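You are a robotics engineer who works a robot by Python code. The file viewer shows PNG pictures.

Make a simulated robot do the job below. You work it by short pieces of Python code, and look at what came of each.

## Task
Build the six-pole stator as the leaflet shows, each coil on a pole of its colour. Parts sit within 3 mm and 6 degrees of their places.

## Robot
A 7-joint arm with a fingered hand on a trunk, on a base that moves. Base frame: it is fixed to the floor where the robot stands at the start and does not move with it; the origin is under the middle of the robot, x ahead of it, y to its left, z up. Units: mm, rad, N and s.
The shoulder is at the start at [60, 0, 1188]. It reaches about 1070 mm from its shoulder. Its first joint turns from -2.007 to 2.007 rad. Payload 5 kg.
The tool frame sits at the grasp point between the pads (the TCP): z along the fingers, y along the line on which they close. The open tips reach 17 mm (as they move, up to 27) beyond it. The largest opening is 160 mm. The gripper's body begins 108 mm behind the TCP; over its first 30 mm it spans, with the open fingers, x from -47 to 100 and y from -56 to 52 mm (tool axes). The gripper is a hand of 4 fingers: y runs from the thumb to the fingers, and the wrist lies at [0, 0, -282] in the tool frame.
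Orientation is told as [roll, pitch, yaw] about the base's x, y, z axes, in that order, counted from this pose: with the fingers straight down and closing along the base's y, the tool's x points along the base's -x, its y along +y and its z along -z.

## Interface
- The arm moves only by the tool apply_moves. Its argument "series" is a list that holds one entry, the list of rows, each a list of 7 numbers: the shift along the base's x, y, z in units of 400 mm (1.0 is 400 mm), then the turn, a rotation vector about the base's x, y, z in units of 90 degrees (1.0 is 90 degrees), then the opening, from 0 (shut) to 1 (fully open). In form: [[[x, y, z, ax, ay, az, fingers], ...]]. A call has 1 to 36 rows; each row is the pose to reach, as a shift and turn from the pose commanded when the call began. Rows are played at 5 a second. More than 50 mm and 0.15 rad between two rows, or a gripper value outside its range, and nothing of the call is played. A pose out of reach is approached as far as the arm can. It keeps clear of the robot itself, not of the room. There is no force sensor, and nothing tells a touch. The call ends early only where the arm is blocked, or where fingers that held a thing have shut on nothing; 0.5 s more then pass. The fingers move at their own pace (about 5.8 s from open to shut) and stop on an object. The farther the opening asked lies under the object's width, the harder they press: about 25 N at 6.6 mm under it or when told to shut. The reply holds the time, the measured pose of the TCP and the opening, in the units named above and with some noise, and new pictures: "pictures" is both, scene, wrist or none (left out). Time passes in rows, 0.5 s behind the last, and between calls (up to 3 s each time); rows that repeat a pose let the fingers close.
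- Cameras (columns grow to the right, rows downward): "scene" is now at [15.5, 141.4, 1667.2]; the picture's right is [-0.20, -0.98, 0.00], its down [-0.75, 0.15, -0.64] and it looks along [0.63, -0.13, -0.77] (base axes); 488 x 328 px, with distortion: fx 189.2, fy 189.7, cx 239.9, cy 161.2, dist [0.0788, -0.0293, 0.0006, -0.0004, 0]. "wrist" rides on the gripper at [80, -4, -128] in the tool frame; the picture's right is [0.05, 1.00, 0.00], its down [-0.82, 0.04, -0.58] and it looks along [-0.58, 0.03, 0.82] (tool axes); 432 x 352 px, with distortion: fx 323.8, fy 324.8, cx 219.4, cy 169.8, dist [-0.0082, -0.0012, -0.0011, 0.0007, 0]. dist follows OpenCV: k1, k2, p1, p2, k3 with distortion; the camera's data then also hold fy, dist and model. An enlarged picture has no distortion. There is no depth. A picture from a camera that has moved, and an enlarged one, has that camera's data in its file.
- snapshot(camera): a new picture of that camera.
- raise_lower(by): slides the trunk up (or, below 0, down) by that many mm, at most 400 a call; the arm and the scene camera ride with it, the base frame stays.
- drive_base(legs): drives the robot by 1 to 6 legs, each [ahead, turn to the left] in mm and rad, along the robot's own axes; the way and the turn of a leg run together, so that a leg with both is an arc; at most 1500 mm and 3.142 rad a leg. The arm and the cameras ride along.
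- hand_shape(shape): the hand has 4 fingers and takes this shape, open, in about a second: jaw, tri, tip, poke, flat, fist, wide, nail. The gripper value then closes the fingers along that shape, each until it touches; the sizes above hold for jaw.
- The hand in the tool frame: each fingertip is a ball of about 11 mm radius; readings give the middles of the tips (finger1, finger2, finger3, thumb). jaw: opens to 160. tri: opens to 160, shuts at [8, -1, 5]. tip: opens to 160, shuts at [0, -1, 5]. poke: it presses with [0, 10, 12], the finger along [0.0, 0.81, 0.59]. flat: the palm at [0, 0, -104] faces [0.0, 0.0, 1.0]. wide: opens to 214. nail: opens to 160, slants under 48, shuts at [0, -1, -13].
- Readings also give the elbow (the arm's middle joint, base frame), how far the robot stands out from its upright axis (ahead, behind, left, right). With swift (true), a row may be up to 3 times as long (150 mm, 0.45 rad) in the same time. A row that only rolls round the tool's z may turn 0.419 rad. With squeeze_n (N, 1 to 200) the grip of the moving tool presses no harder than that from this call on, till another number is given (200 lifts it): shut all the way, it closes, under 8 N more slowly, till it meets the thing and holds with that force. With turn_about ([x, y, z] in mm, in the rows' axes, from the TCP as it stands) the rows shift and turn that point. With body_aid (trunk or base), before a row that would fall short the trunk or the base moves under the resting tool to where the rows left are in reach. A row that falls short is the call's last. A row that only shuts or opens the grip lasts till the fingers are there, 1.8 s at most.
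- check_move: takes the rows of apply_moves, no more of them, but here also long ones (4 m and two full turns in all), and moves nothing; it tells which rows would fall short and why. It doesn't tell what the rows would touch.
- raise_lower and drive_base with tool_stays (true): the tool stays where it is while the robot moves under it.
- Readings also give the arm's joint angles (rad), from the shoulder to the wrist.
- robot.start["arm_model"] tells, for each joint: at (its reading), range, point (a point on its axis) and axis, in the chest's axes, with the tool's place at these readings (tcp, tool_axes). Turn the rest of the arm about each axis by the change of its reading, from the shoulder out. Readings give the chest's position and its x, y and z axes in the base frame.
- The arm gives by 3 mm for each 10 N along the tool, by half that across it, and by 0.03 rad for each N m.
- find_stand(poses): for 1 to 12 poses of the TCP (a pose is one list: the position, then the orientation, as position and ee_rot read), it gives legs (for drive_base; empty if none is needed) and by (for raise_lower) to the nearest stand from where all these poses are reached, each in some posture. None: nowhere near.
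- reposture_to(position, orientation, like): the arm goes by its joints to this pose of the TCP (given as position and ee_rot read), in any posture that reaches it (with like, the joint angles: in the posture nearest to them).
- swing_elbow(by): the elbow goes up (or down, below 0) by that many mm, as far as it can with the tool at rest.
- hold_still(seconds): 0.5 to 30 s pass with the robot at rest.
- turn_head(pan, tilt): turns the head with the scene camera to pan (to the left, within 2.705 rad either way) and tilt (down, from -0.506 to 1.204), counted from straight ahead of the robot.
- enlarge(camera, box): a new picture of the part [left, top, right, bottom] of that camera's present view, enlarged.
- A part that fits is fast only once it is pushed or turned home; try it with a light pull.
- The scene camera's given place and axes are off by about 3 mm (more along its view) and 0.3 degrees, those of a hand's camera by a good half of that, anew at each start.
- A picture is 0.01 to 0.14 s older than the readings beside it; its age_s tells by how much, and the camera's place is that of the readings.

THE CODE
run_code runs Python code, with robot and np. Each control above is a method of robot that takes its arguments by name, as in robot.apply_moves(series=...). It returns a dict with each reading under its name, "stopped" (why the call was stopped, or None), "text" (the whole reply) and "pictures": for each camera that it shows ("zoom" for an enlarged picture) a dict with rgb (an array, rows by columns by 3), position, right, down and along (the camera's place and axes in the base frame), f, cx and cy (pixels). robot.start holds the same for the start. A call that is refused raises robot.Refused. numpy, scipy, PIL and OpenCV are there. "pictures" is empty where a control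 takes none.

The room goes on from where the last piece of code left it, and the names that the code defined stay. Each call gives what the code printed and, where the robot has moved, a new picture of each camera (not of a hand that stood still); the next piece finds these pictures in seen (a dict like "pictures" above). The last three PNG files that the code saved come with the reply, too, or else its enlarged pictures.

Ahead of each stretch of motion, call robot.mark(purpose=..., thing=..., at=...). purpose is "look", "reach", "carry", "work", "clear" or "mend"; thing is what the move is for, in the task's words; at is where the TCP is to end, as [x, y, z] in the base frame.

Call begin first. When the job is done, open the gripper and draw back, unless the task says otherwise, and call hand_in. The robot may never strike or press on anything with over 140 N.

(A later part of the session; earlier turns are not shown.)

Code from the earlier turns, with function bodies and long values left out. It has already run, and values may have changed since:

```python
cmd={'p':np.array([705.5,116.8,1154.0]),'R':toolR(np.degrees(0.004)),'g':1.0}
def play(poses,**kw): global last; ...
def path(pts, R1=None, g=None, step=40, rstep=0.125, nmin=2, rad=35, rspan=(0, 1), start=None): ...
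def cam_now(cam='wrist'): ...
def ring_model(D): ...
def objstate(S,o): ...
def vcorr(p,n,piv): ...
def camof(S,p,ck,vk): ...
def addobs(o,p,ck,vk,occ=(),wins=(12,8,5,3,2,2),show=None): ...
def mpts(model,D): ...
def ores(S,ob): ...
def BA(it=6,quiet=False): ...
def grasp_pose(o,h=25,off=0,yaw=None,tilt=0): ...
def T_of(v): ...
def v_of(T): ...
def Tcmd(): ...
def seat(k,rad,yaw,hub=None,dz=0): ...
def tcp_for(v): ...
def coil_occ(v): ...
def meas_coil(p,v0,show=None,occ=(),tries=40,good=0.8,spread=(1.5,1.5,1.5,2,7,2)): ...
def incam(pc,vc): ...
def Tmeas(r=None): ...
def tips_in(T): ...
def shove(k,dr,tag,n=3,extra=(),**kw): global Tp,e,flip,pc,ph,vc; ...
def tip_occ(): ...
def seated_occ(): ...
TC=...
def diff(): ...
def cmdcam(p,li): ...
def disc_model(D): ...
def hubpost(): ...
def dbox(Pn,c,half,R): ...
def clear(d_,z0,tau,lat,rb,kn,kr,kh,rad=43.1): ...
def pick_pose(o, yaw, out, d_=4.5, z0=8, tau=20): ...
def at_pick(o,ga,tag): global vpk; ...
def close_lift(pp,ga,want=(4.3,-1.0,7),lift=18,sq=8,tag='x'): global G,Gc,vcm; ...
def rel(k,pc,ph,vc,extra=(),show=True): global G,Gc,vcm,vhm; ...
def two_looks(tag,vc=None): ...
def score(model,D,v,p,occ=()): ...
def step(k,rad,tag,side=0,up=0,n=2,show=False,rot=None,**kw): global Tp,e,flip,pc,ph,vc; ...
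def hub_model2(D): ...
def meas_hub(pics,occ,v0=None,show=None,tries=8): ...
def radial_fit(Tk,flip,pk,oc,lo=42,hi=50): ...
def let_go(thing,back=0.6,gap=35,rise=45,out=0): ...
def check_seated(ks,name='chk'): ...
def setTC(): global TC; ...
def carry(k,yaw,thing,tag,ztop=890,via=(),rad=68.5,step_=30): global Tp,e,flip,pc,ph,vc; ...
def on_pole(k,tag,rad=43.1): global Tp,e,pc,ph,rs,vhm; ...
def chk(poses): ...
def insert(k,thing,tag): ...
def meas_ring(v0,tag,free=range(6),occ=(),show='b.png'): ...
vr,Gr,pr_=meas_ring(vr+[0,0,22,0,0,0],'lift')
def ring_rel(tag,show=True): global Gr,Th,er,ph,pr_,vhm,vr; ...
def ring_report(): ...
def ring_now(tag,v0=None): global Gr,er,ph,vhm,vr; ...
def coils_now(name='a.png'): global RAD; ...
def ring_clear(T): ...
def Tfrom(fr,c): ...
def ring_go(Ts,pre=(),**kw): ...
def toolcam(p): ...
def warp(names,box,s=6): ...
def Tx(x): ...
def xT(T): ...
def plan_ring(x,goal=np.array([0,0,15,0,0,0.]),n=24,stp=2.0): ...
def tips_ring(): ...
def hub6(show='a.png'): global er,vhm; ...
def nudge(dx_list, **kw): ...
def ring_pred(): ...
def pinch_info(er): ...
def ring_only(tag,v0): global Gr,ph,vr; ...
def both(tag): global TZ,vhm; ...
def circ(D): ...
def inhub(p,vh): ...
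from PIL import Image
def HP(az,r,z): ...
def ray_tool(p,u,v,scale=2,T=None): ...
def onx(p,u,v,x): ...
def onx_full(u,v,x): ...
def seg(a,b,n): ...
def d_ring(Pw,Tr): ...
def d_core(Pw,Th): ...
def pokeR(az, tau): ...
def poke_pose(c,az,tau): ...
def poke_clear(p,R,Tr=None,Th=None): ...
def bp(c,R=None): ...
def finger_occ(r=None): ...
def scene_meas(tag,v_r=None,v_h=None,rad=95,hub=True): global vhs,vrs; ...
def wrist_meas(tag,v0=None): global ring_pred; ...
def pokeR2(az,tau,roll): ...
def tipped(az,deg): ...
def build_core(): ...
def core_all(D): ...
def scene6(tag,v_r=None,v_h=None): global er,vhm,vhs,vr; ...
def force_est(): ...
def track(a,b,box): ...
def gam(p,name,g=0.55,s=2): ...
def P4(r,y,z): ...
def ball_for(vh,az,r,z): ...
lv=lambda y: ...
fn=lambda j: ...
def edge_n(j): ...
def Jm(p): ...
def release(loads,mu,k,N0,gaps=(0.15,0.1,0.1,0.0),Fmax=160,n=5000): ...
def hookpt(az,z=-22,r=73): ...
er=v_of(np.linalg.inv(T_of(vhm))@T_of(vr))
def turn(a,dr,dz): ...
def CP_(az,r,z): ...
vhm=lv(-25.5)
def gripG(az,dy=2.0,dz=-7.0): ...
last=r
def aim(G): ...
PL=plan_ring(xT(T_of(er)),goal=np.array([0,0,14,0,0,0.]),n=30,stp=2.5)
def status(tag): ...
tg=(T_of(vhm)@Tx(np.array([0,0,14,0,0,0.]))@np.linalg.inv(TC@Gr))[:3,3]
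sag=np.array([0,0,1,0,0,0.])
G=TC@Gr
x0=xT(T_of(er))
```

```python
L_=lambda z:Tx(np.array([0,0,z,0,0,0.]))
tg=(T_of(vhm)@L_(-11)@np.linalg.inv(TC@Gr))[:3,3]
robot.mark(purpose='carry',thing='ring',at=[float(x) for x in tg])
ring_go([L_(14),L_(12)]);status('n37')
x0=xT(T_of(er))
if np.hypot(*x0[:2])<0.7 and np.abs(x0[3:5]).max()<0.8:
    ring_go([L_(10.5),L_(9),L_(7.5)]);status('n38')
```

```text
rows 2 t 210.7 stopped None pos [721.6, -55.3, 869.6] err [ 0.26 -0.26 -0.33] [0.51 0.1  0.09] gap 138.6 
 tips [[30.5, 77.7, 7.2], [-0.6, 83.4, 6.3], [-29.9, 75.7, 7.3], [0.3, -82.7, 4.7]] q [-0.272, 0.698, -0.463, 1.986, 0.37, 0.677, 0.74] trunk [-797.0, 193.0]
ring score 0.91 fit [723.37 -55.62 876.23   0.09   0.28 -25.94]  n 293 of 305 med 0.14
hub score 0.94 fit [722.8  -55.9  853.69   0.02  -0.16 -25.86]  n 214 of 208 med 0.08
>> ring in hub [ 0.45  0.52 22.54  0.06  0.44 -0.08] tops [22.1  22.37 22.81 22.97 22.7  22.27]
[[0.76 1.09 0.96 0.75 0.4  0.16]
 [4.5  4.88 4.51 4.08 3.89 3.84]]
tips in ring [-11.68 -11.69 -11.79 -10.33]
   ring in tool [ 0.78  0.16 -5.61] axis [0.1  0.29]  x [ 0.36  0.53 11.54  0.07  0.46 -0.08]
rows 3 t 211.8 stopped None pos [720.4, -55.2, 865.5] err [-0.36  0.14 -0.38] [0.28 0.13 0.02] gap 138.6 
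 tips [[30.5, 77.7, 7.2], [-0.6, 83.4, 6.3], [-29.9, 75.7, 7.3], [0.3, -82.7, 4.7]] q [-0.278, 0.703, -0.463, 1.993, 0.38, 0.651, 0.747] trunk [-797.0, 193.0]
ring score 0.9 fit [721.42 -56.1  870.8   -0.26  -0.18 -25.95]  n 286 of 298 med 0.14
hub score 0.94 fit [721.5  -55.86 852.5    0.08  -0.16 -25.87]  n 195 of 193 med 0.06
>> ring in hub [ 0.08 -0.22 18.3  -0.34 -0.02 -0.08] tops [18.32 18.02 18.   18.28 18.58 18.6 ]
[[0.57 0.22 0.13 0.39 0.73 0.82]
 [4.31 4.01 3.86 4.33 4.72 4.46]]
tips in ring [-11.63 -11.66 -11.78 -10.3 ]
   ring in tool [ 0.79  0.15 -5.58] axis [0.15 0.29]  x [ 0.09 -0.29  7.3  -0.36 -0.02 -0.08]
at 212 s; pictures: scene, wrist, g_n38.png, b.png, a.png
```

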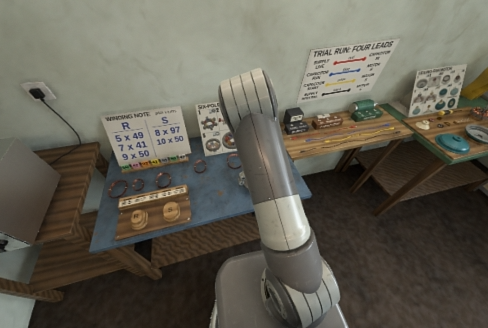

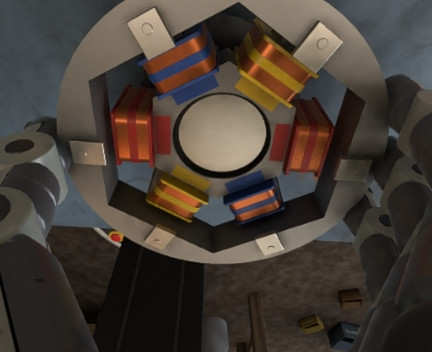

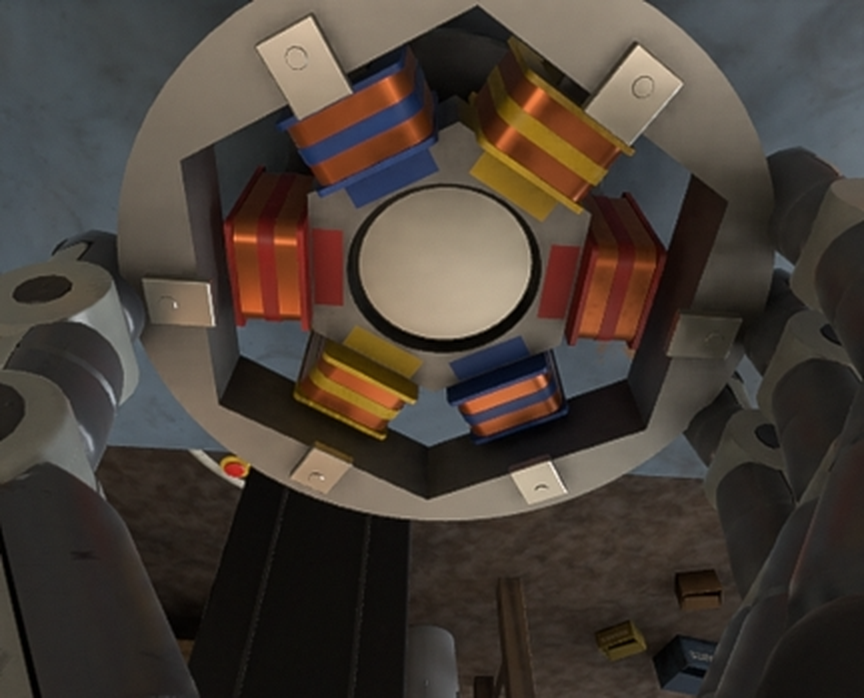

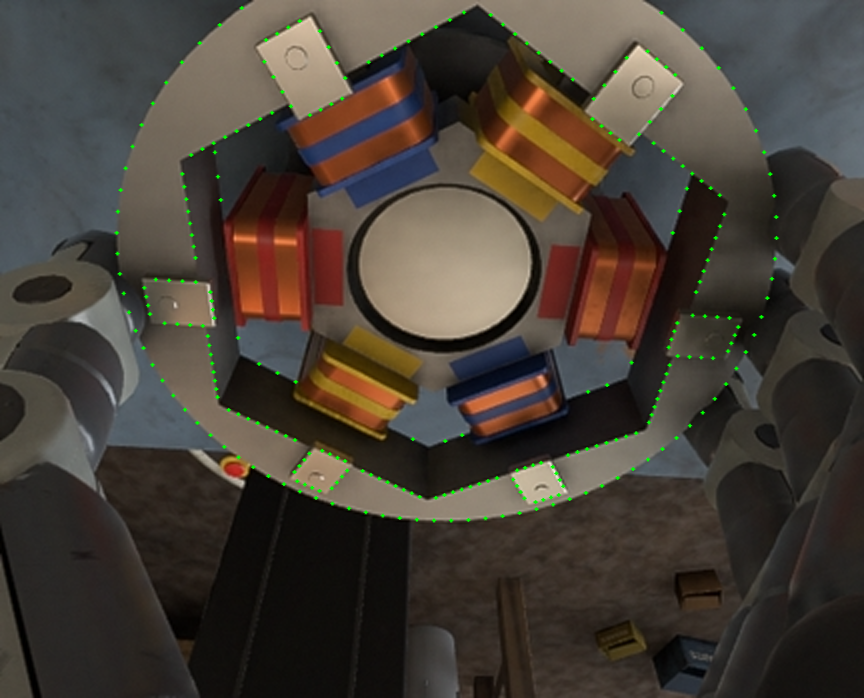

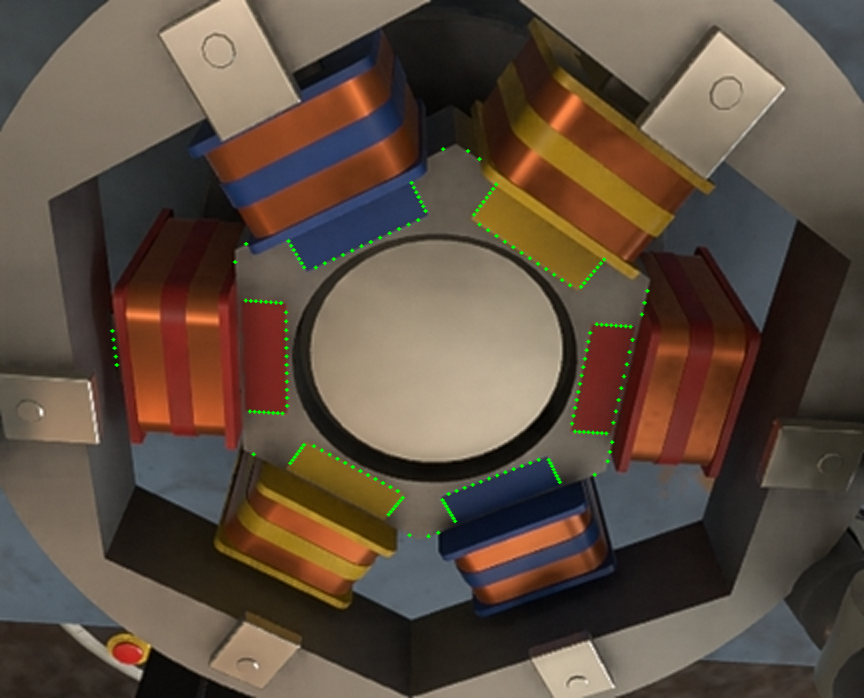

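```python
ring_go([L_(z) for z in(6,4,1.5,-1,-3.2,-5)]);status('n39')
x0=xT(T_of(er))
if abs(x0[2]+5)<1.5 and np.abs(x0[3:5]).max()<0.9:
    ring_go([L_(z) for z in(-6.5,-8.5,-10.5,-12.5,-14.5,-16)]);status('n40');coils_now('c.png')
```

```text
rows 6 t 213.2 stopped None pos [719.3, -55.0, 853.9] err [-1.53  0.07  0.32] [ 0.3  -0.22 -0.  ] gap 138.6 
 tips [[30.5, 77.7, 7.2], [0.4, 82.9, 7.0], [-29.9, 75.7, 7.3], [0.3, -82.7, 4.7]] q [-0.251, 0.721, -0.433, 2.0, 0.419, 0.611, 0.728] trunk [-797.0, 193.0]
ring score 0.92 fit [721.47 -55.71 856.78   0.29  -0.5  -26.  ]  n 251 of 262 med 0.13
hub score 0.93 fit [722.13 -55.67 851.03  -0.12  -0.08 -25.92]  n 198 of 192 med 0.07
>> ring in hub [-0.57 -0.34  5.75  0.4  -0.42 -0.07] tops [6.17 6.3  5.89 5.34 5.2  5.61]
[[-0.05 -0.03  0.49  0.89  0.84  0.43]
 [ 0.52  0.56  1.09  1.86  1.97  1.05]]
tips in ring [-11.67 -11.64 -11.69 -10.3 ]
   ring in tool [ 0.79  0.16 -5.56] axis [0.02 0.29]  x [-0.49 -0.26 -5.25  0.42 -0.44 -0.08]
rows 6 t 214.6 stopped None pos [721.5, -54.8, 848.7] err [0.03 0.26 5.86] [ 0.31 -0.28 -0.08] gap 138.6 
 tips [[30.5, 77.7, 7.2], [0.0, 82.7, 6.1], [-29.9, 75.7, 7.3], [0.3, -82.7, 4.7]] q [-0.248, 0.742, -0.431, 1.983, 0.415, 0.62, 0.731] trunk [-797.0, 193.0]
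ring score 0.89 fit [723.19 -54.34 852.72   0.16  -0.13 -25.92]  n 237 of 252 med 0.14
hub score 0.92 fit [722.81 -54.01 852.41  -0.04  -0.2  -25.81]  n 192 of 186 med 0.07
>> ring in hub [ 0.49 -0.13  0.31  0.2   0.07 -0.11] tops [0.25 0.45 0.52 0.37 0.17 0.1 ]
[[-0.02  0.18  0.13 -0.01 -0.09 -0.15]
 [ 1.58  1.26  0.72  0.8   1.26  1.39]]
tips in ring [-11.95 -11.89 -11.94 -10.81]
   ring in tool [ 0.68  0.19 -5.94] axis [-0.01  0.38]  x [  0.48  -0.09 -10.69   0.21   0.07  -0.11]
0 radial 43.20 score 0.66
1 radial 43.15 score 0.68
2 radial 43.20 score 0.69
3 radial 43.00 score 0.69
4 radial 43.00 score 0.82
5 radial 43.20 score 0.72
at 215 s; pictures: scene, wrist, b.png, a.png, c.png
```

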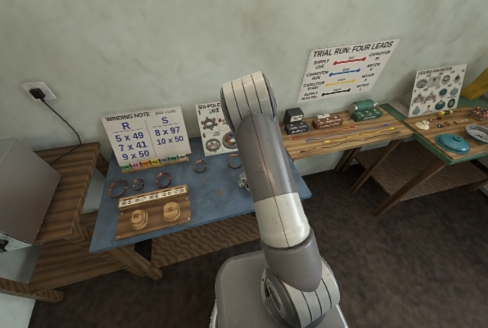

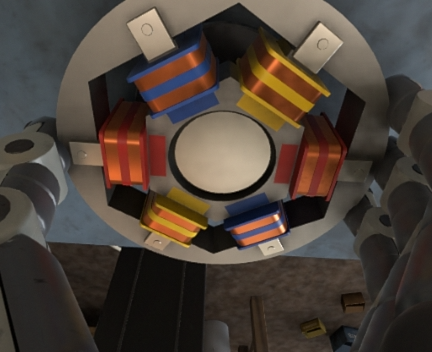

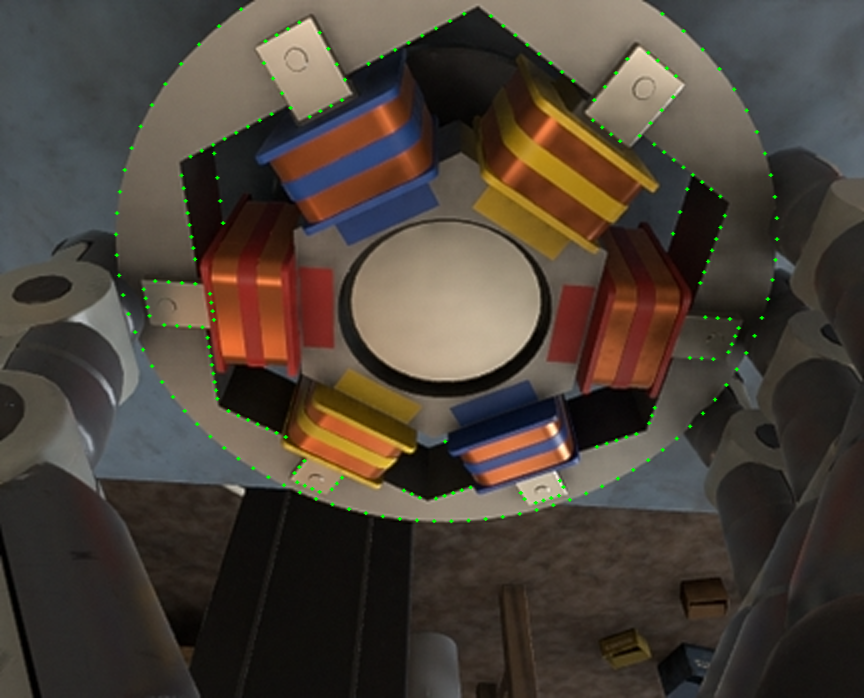

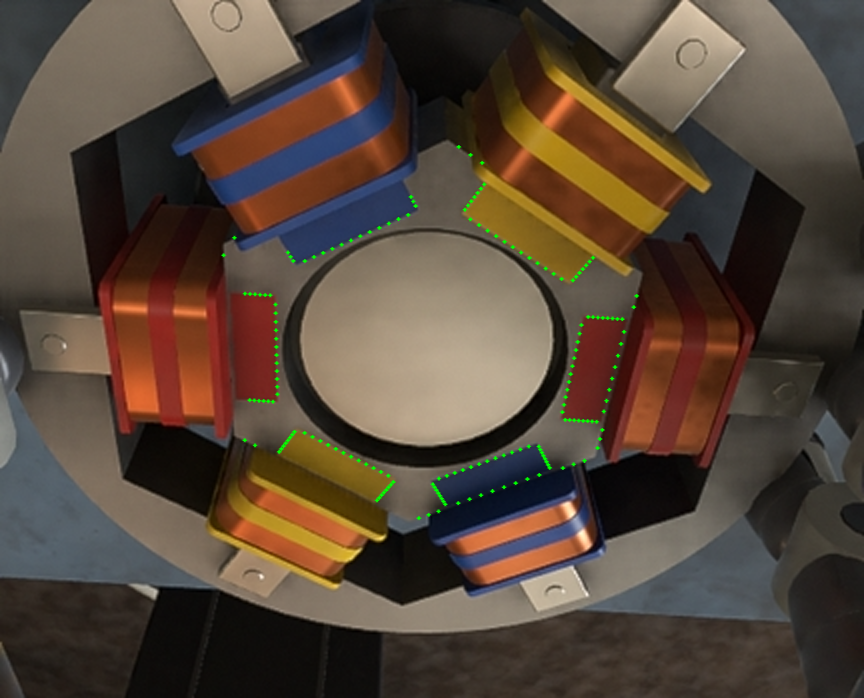

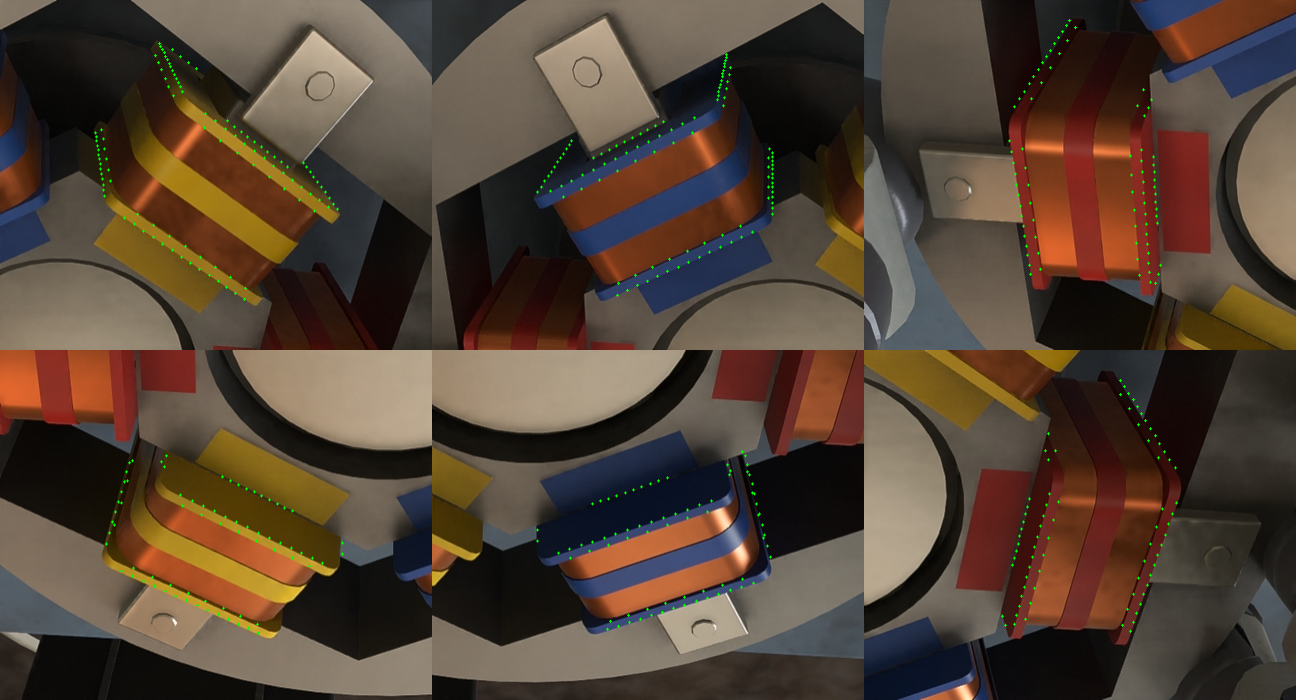

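```python
end=np.array([660,50,1010.])
robot.mark(purpose='clear',thing='ring',at=[float(x) for x in end])
p_=cmd['p']+[0,0,2.6];R_=cmd['R']
play([(p_,R_,0.0),(p_,R_,1.0)])
if last['finger_gap']>157:
    play(path([p_+[0,0,75],end],R_,1.0,step=32,rad=30))
    RAD.update({k:43.1 for k in range(6)});CORE=build_core()
    scene6('fin')
    s2=robot.snapshot(camera='scene'); Image.fromarray(s2['pictures']['scene']['rgb']).resize((1464,984),Image.LANCZOS).save('s.png')
```

```text
rows 2 t 216.0 stopped None pos [720.9, -56.0, 846.8] err [-0.57 -0.94  1.36] [ 0.02 -0.25 -0.2 ] gap 160.0 
 tips [[30.6, 90.0, 6.8], [-0.5, 90.7, 6.7], [-30.2, 89.8, 6.7], [0.2, -92.7, 5.1]] q [-0.255, 0.745, -0.435, 1.981, 0.414, 0.616, 0.737] trunk [-797.0, 193.0]
rows 10 t 218.5 stopped None pos [658.9, 50.1, 1010.1] err [-1.1  0.1  0.1] [ 0.02 -0.25 -0.25] gap 160.0 
 tips [[29.8, 90.0, 6.9], [-0.5, 90.7, 6.7], [-29.8, 90.6, 6.3], [-0.5, -92.9, 4.4]] q [-0.721, 0.304, -0.67, 2.15, 0.019, 0.89, 1.131] trunk [-797.0, 193.0]
S ring score 0.22 fit [879.12 -81.58 621.91  28.13 -17.24 -14.52]  n 57 of 202 med 0.15
S core score 0.08 fit [815.72 -63.78 716.2   22.43 -10.13 -18.87]  n 120 of 847 med 0.31
core [752.94 -43.79 812.41  22.43 -10.13 -18.87] 
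>> ring in hub [  96.76  -72.13 -197.67    6.54   -5.4     4.7 ] tops [-192.37 -189.47 -194.76 -202.97 -205.88 -200.58]
[[195.36 185.37 193.   194.7  206.44 211.29]
 [188.95 174.45 184.32 185.4  195.88 205.07]]
 pair 0 beta 4.37 alpha 5.39 poles 114.08 coils 109.39 vs 112.89
 pair 1 beta 4.75 alpha 8.37 poles 114.50 coils 110.84 vs 112.89
 pair 2 beta 4.89 alpha 2.95 poles 113.56 coils 108.30 vs 112.89
at 218 s; pictures: scene, wrist, sr.png, sh.png, s.png
```

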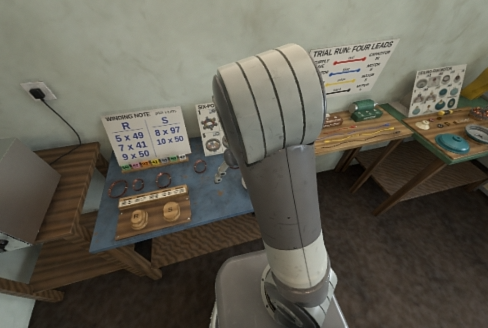

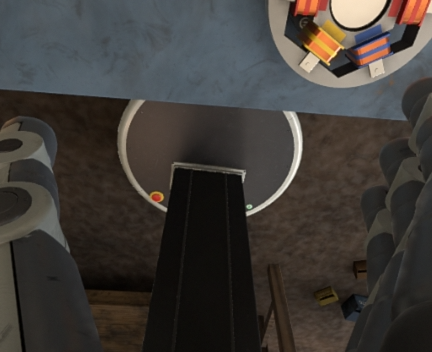

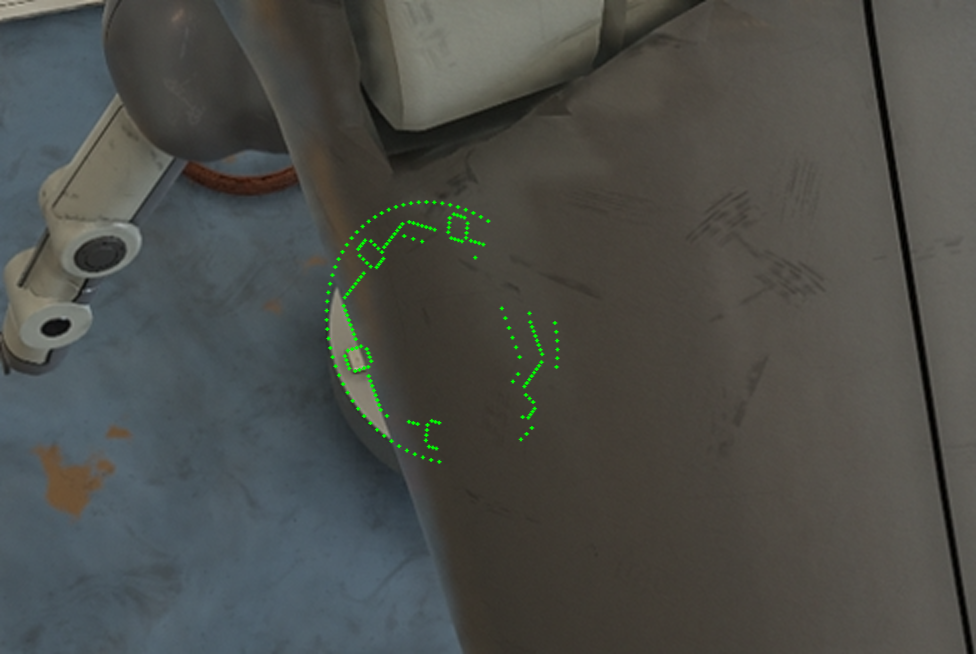

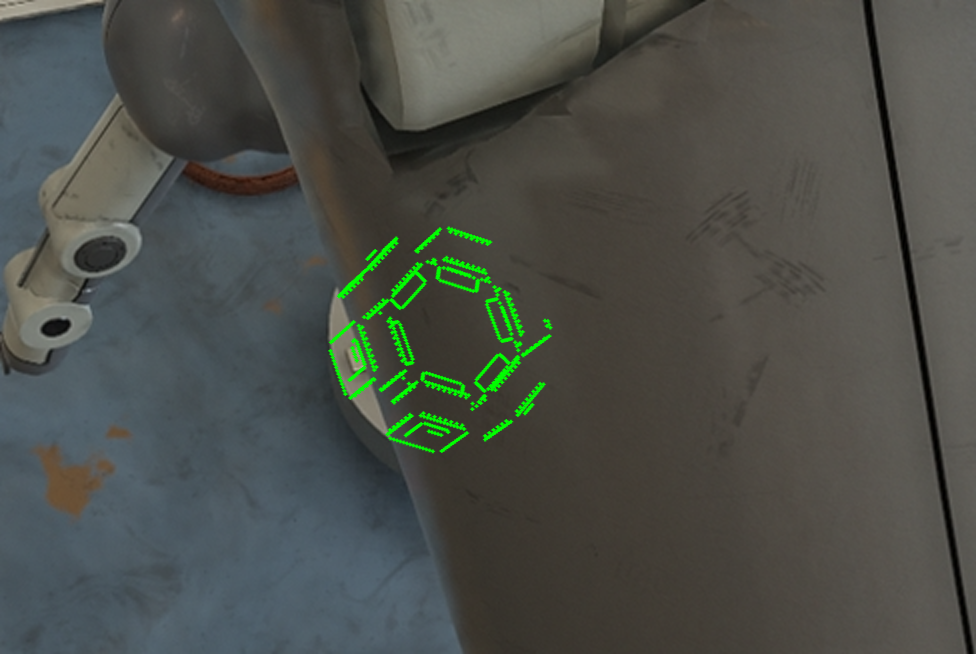

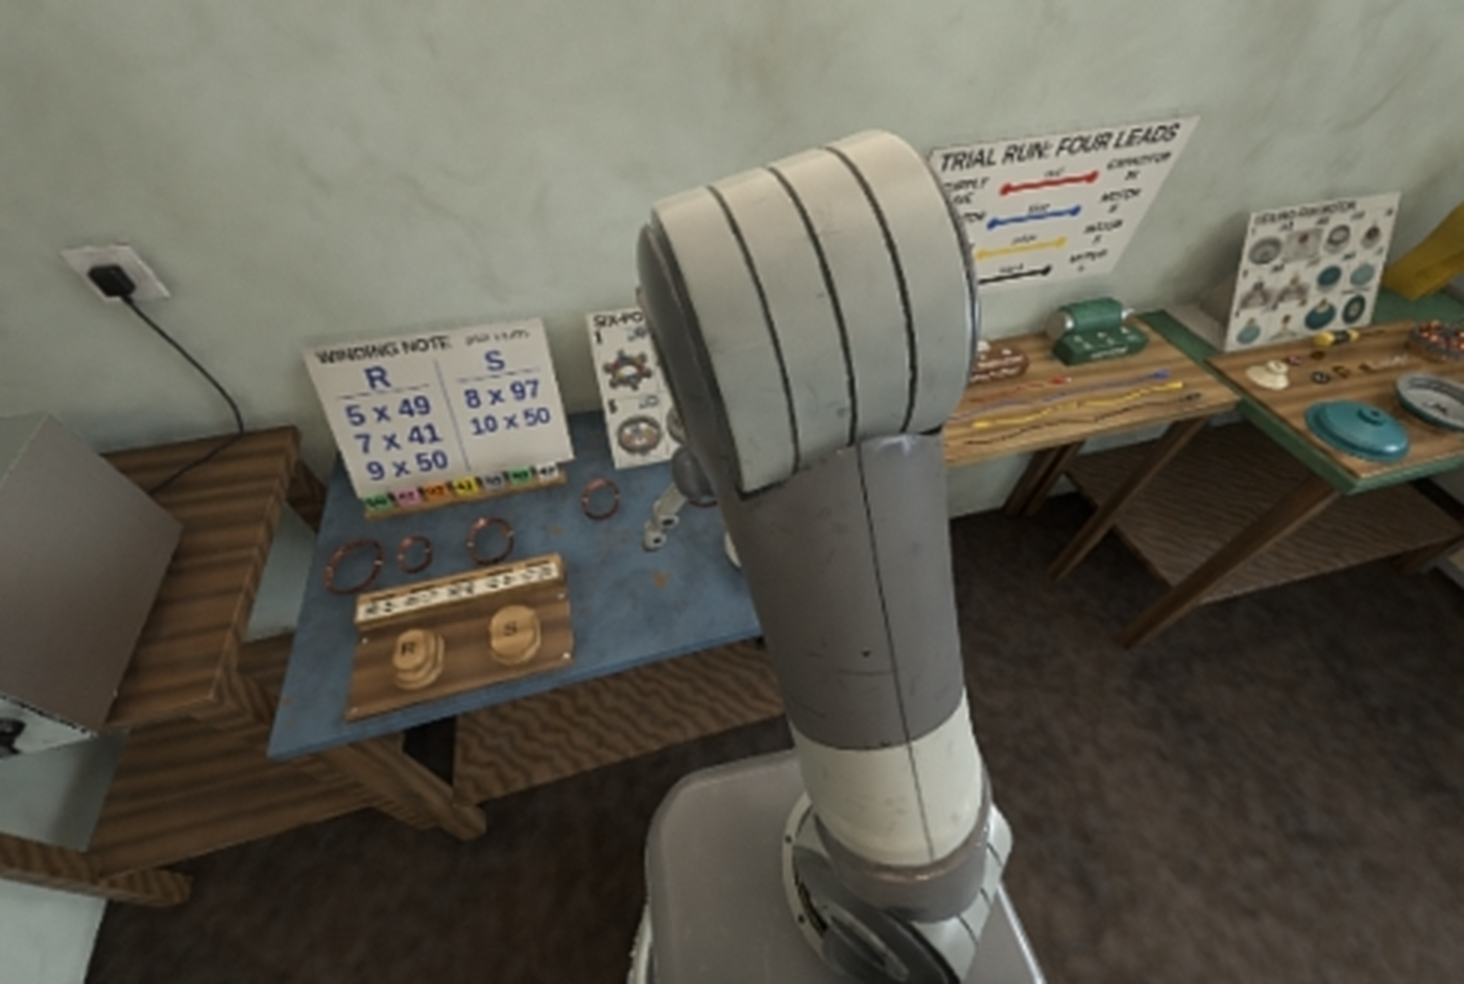

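```python
vhm=lv(-25.85);er=np.array([0.3,0,0.3,0,0,-0.1]);vr=v_of(T_of(vhm)@T_of(er))
wrist_meas('fin2');coils_now('c.png')
```

```text
ring score 0.92 fit [722.51 -56.15 853.34  -0.19   0.09 -25.84]  n 123 of 275 med 0.08
hub score 0.9 fit [722.05 -55.92 853.16  -0.19   0.03 -25.88]  n 106 of 205 med 0.07
>> ring in hub [ 0.51 -0.01  0.19 -0.01  0.06  0.04] tops [0.12 0.15 0.21 0.25 0.22 0.16]
[[-0.12 -0.1  -0.04 -0.02 -0.03 -0.09]
 [ 1.65  1.39  0.89  0.64  0.9   1.4 ]]
tips in ring [152.06 151.99 151.75 152.46]
0 radial 42.30 score 0.00
1 radial 42.30 score 0.00
2 radial 43.25 score 0.57
3 radial 43.10 score 0.93
4 radial 43.05 score 0.64
5 radial 43.25 score 0.84
at 218 s; pictures: b.png, a.png, c.png
```

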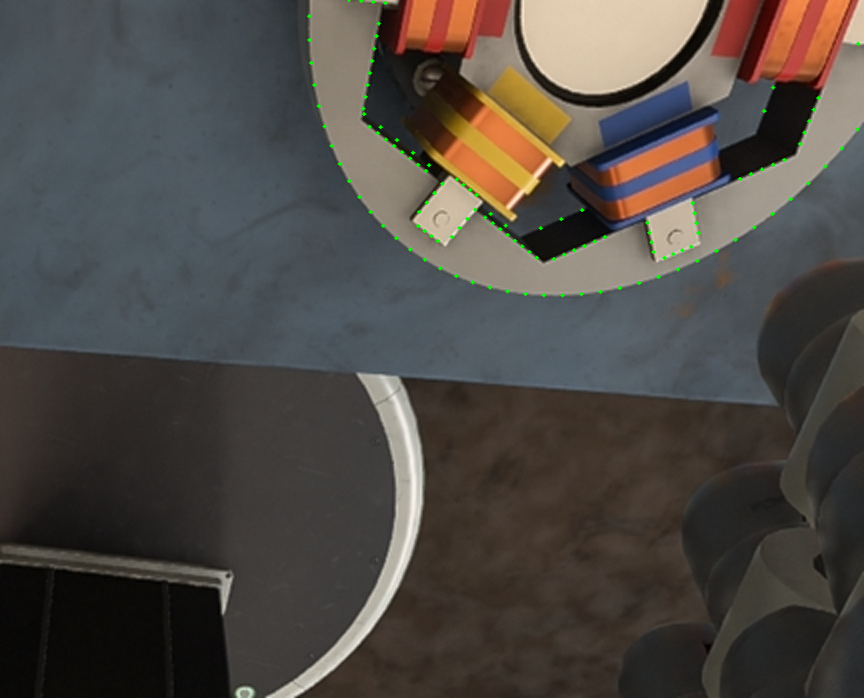

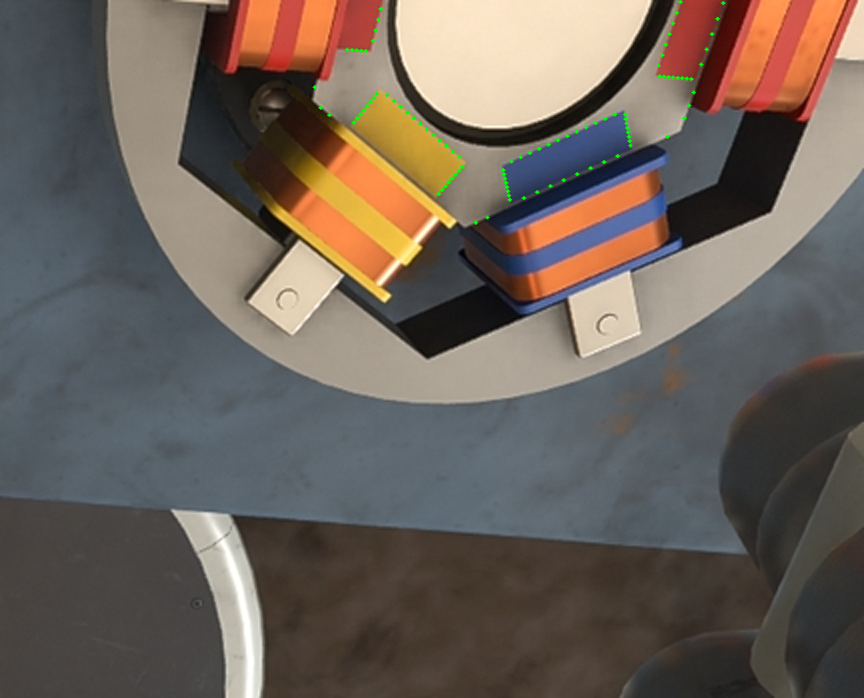

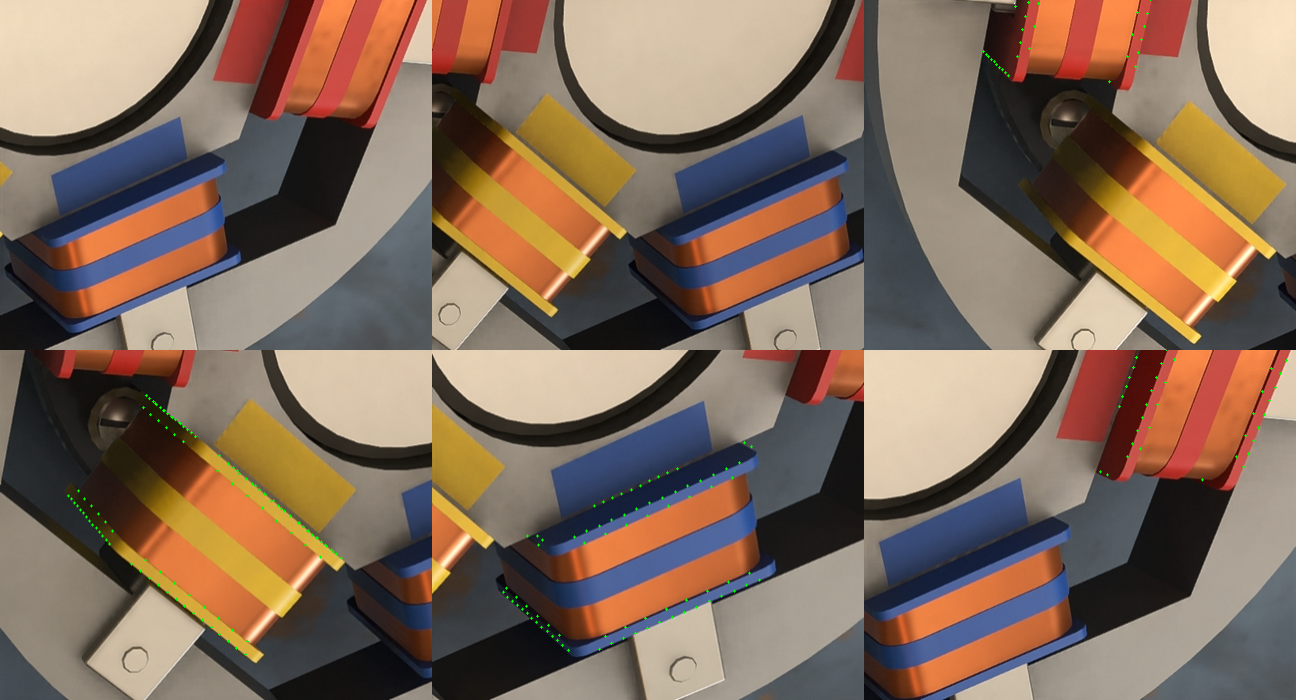

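Request:
hand_in()

```text
Handed in.
```

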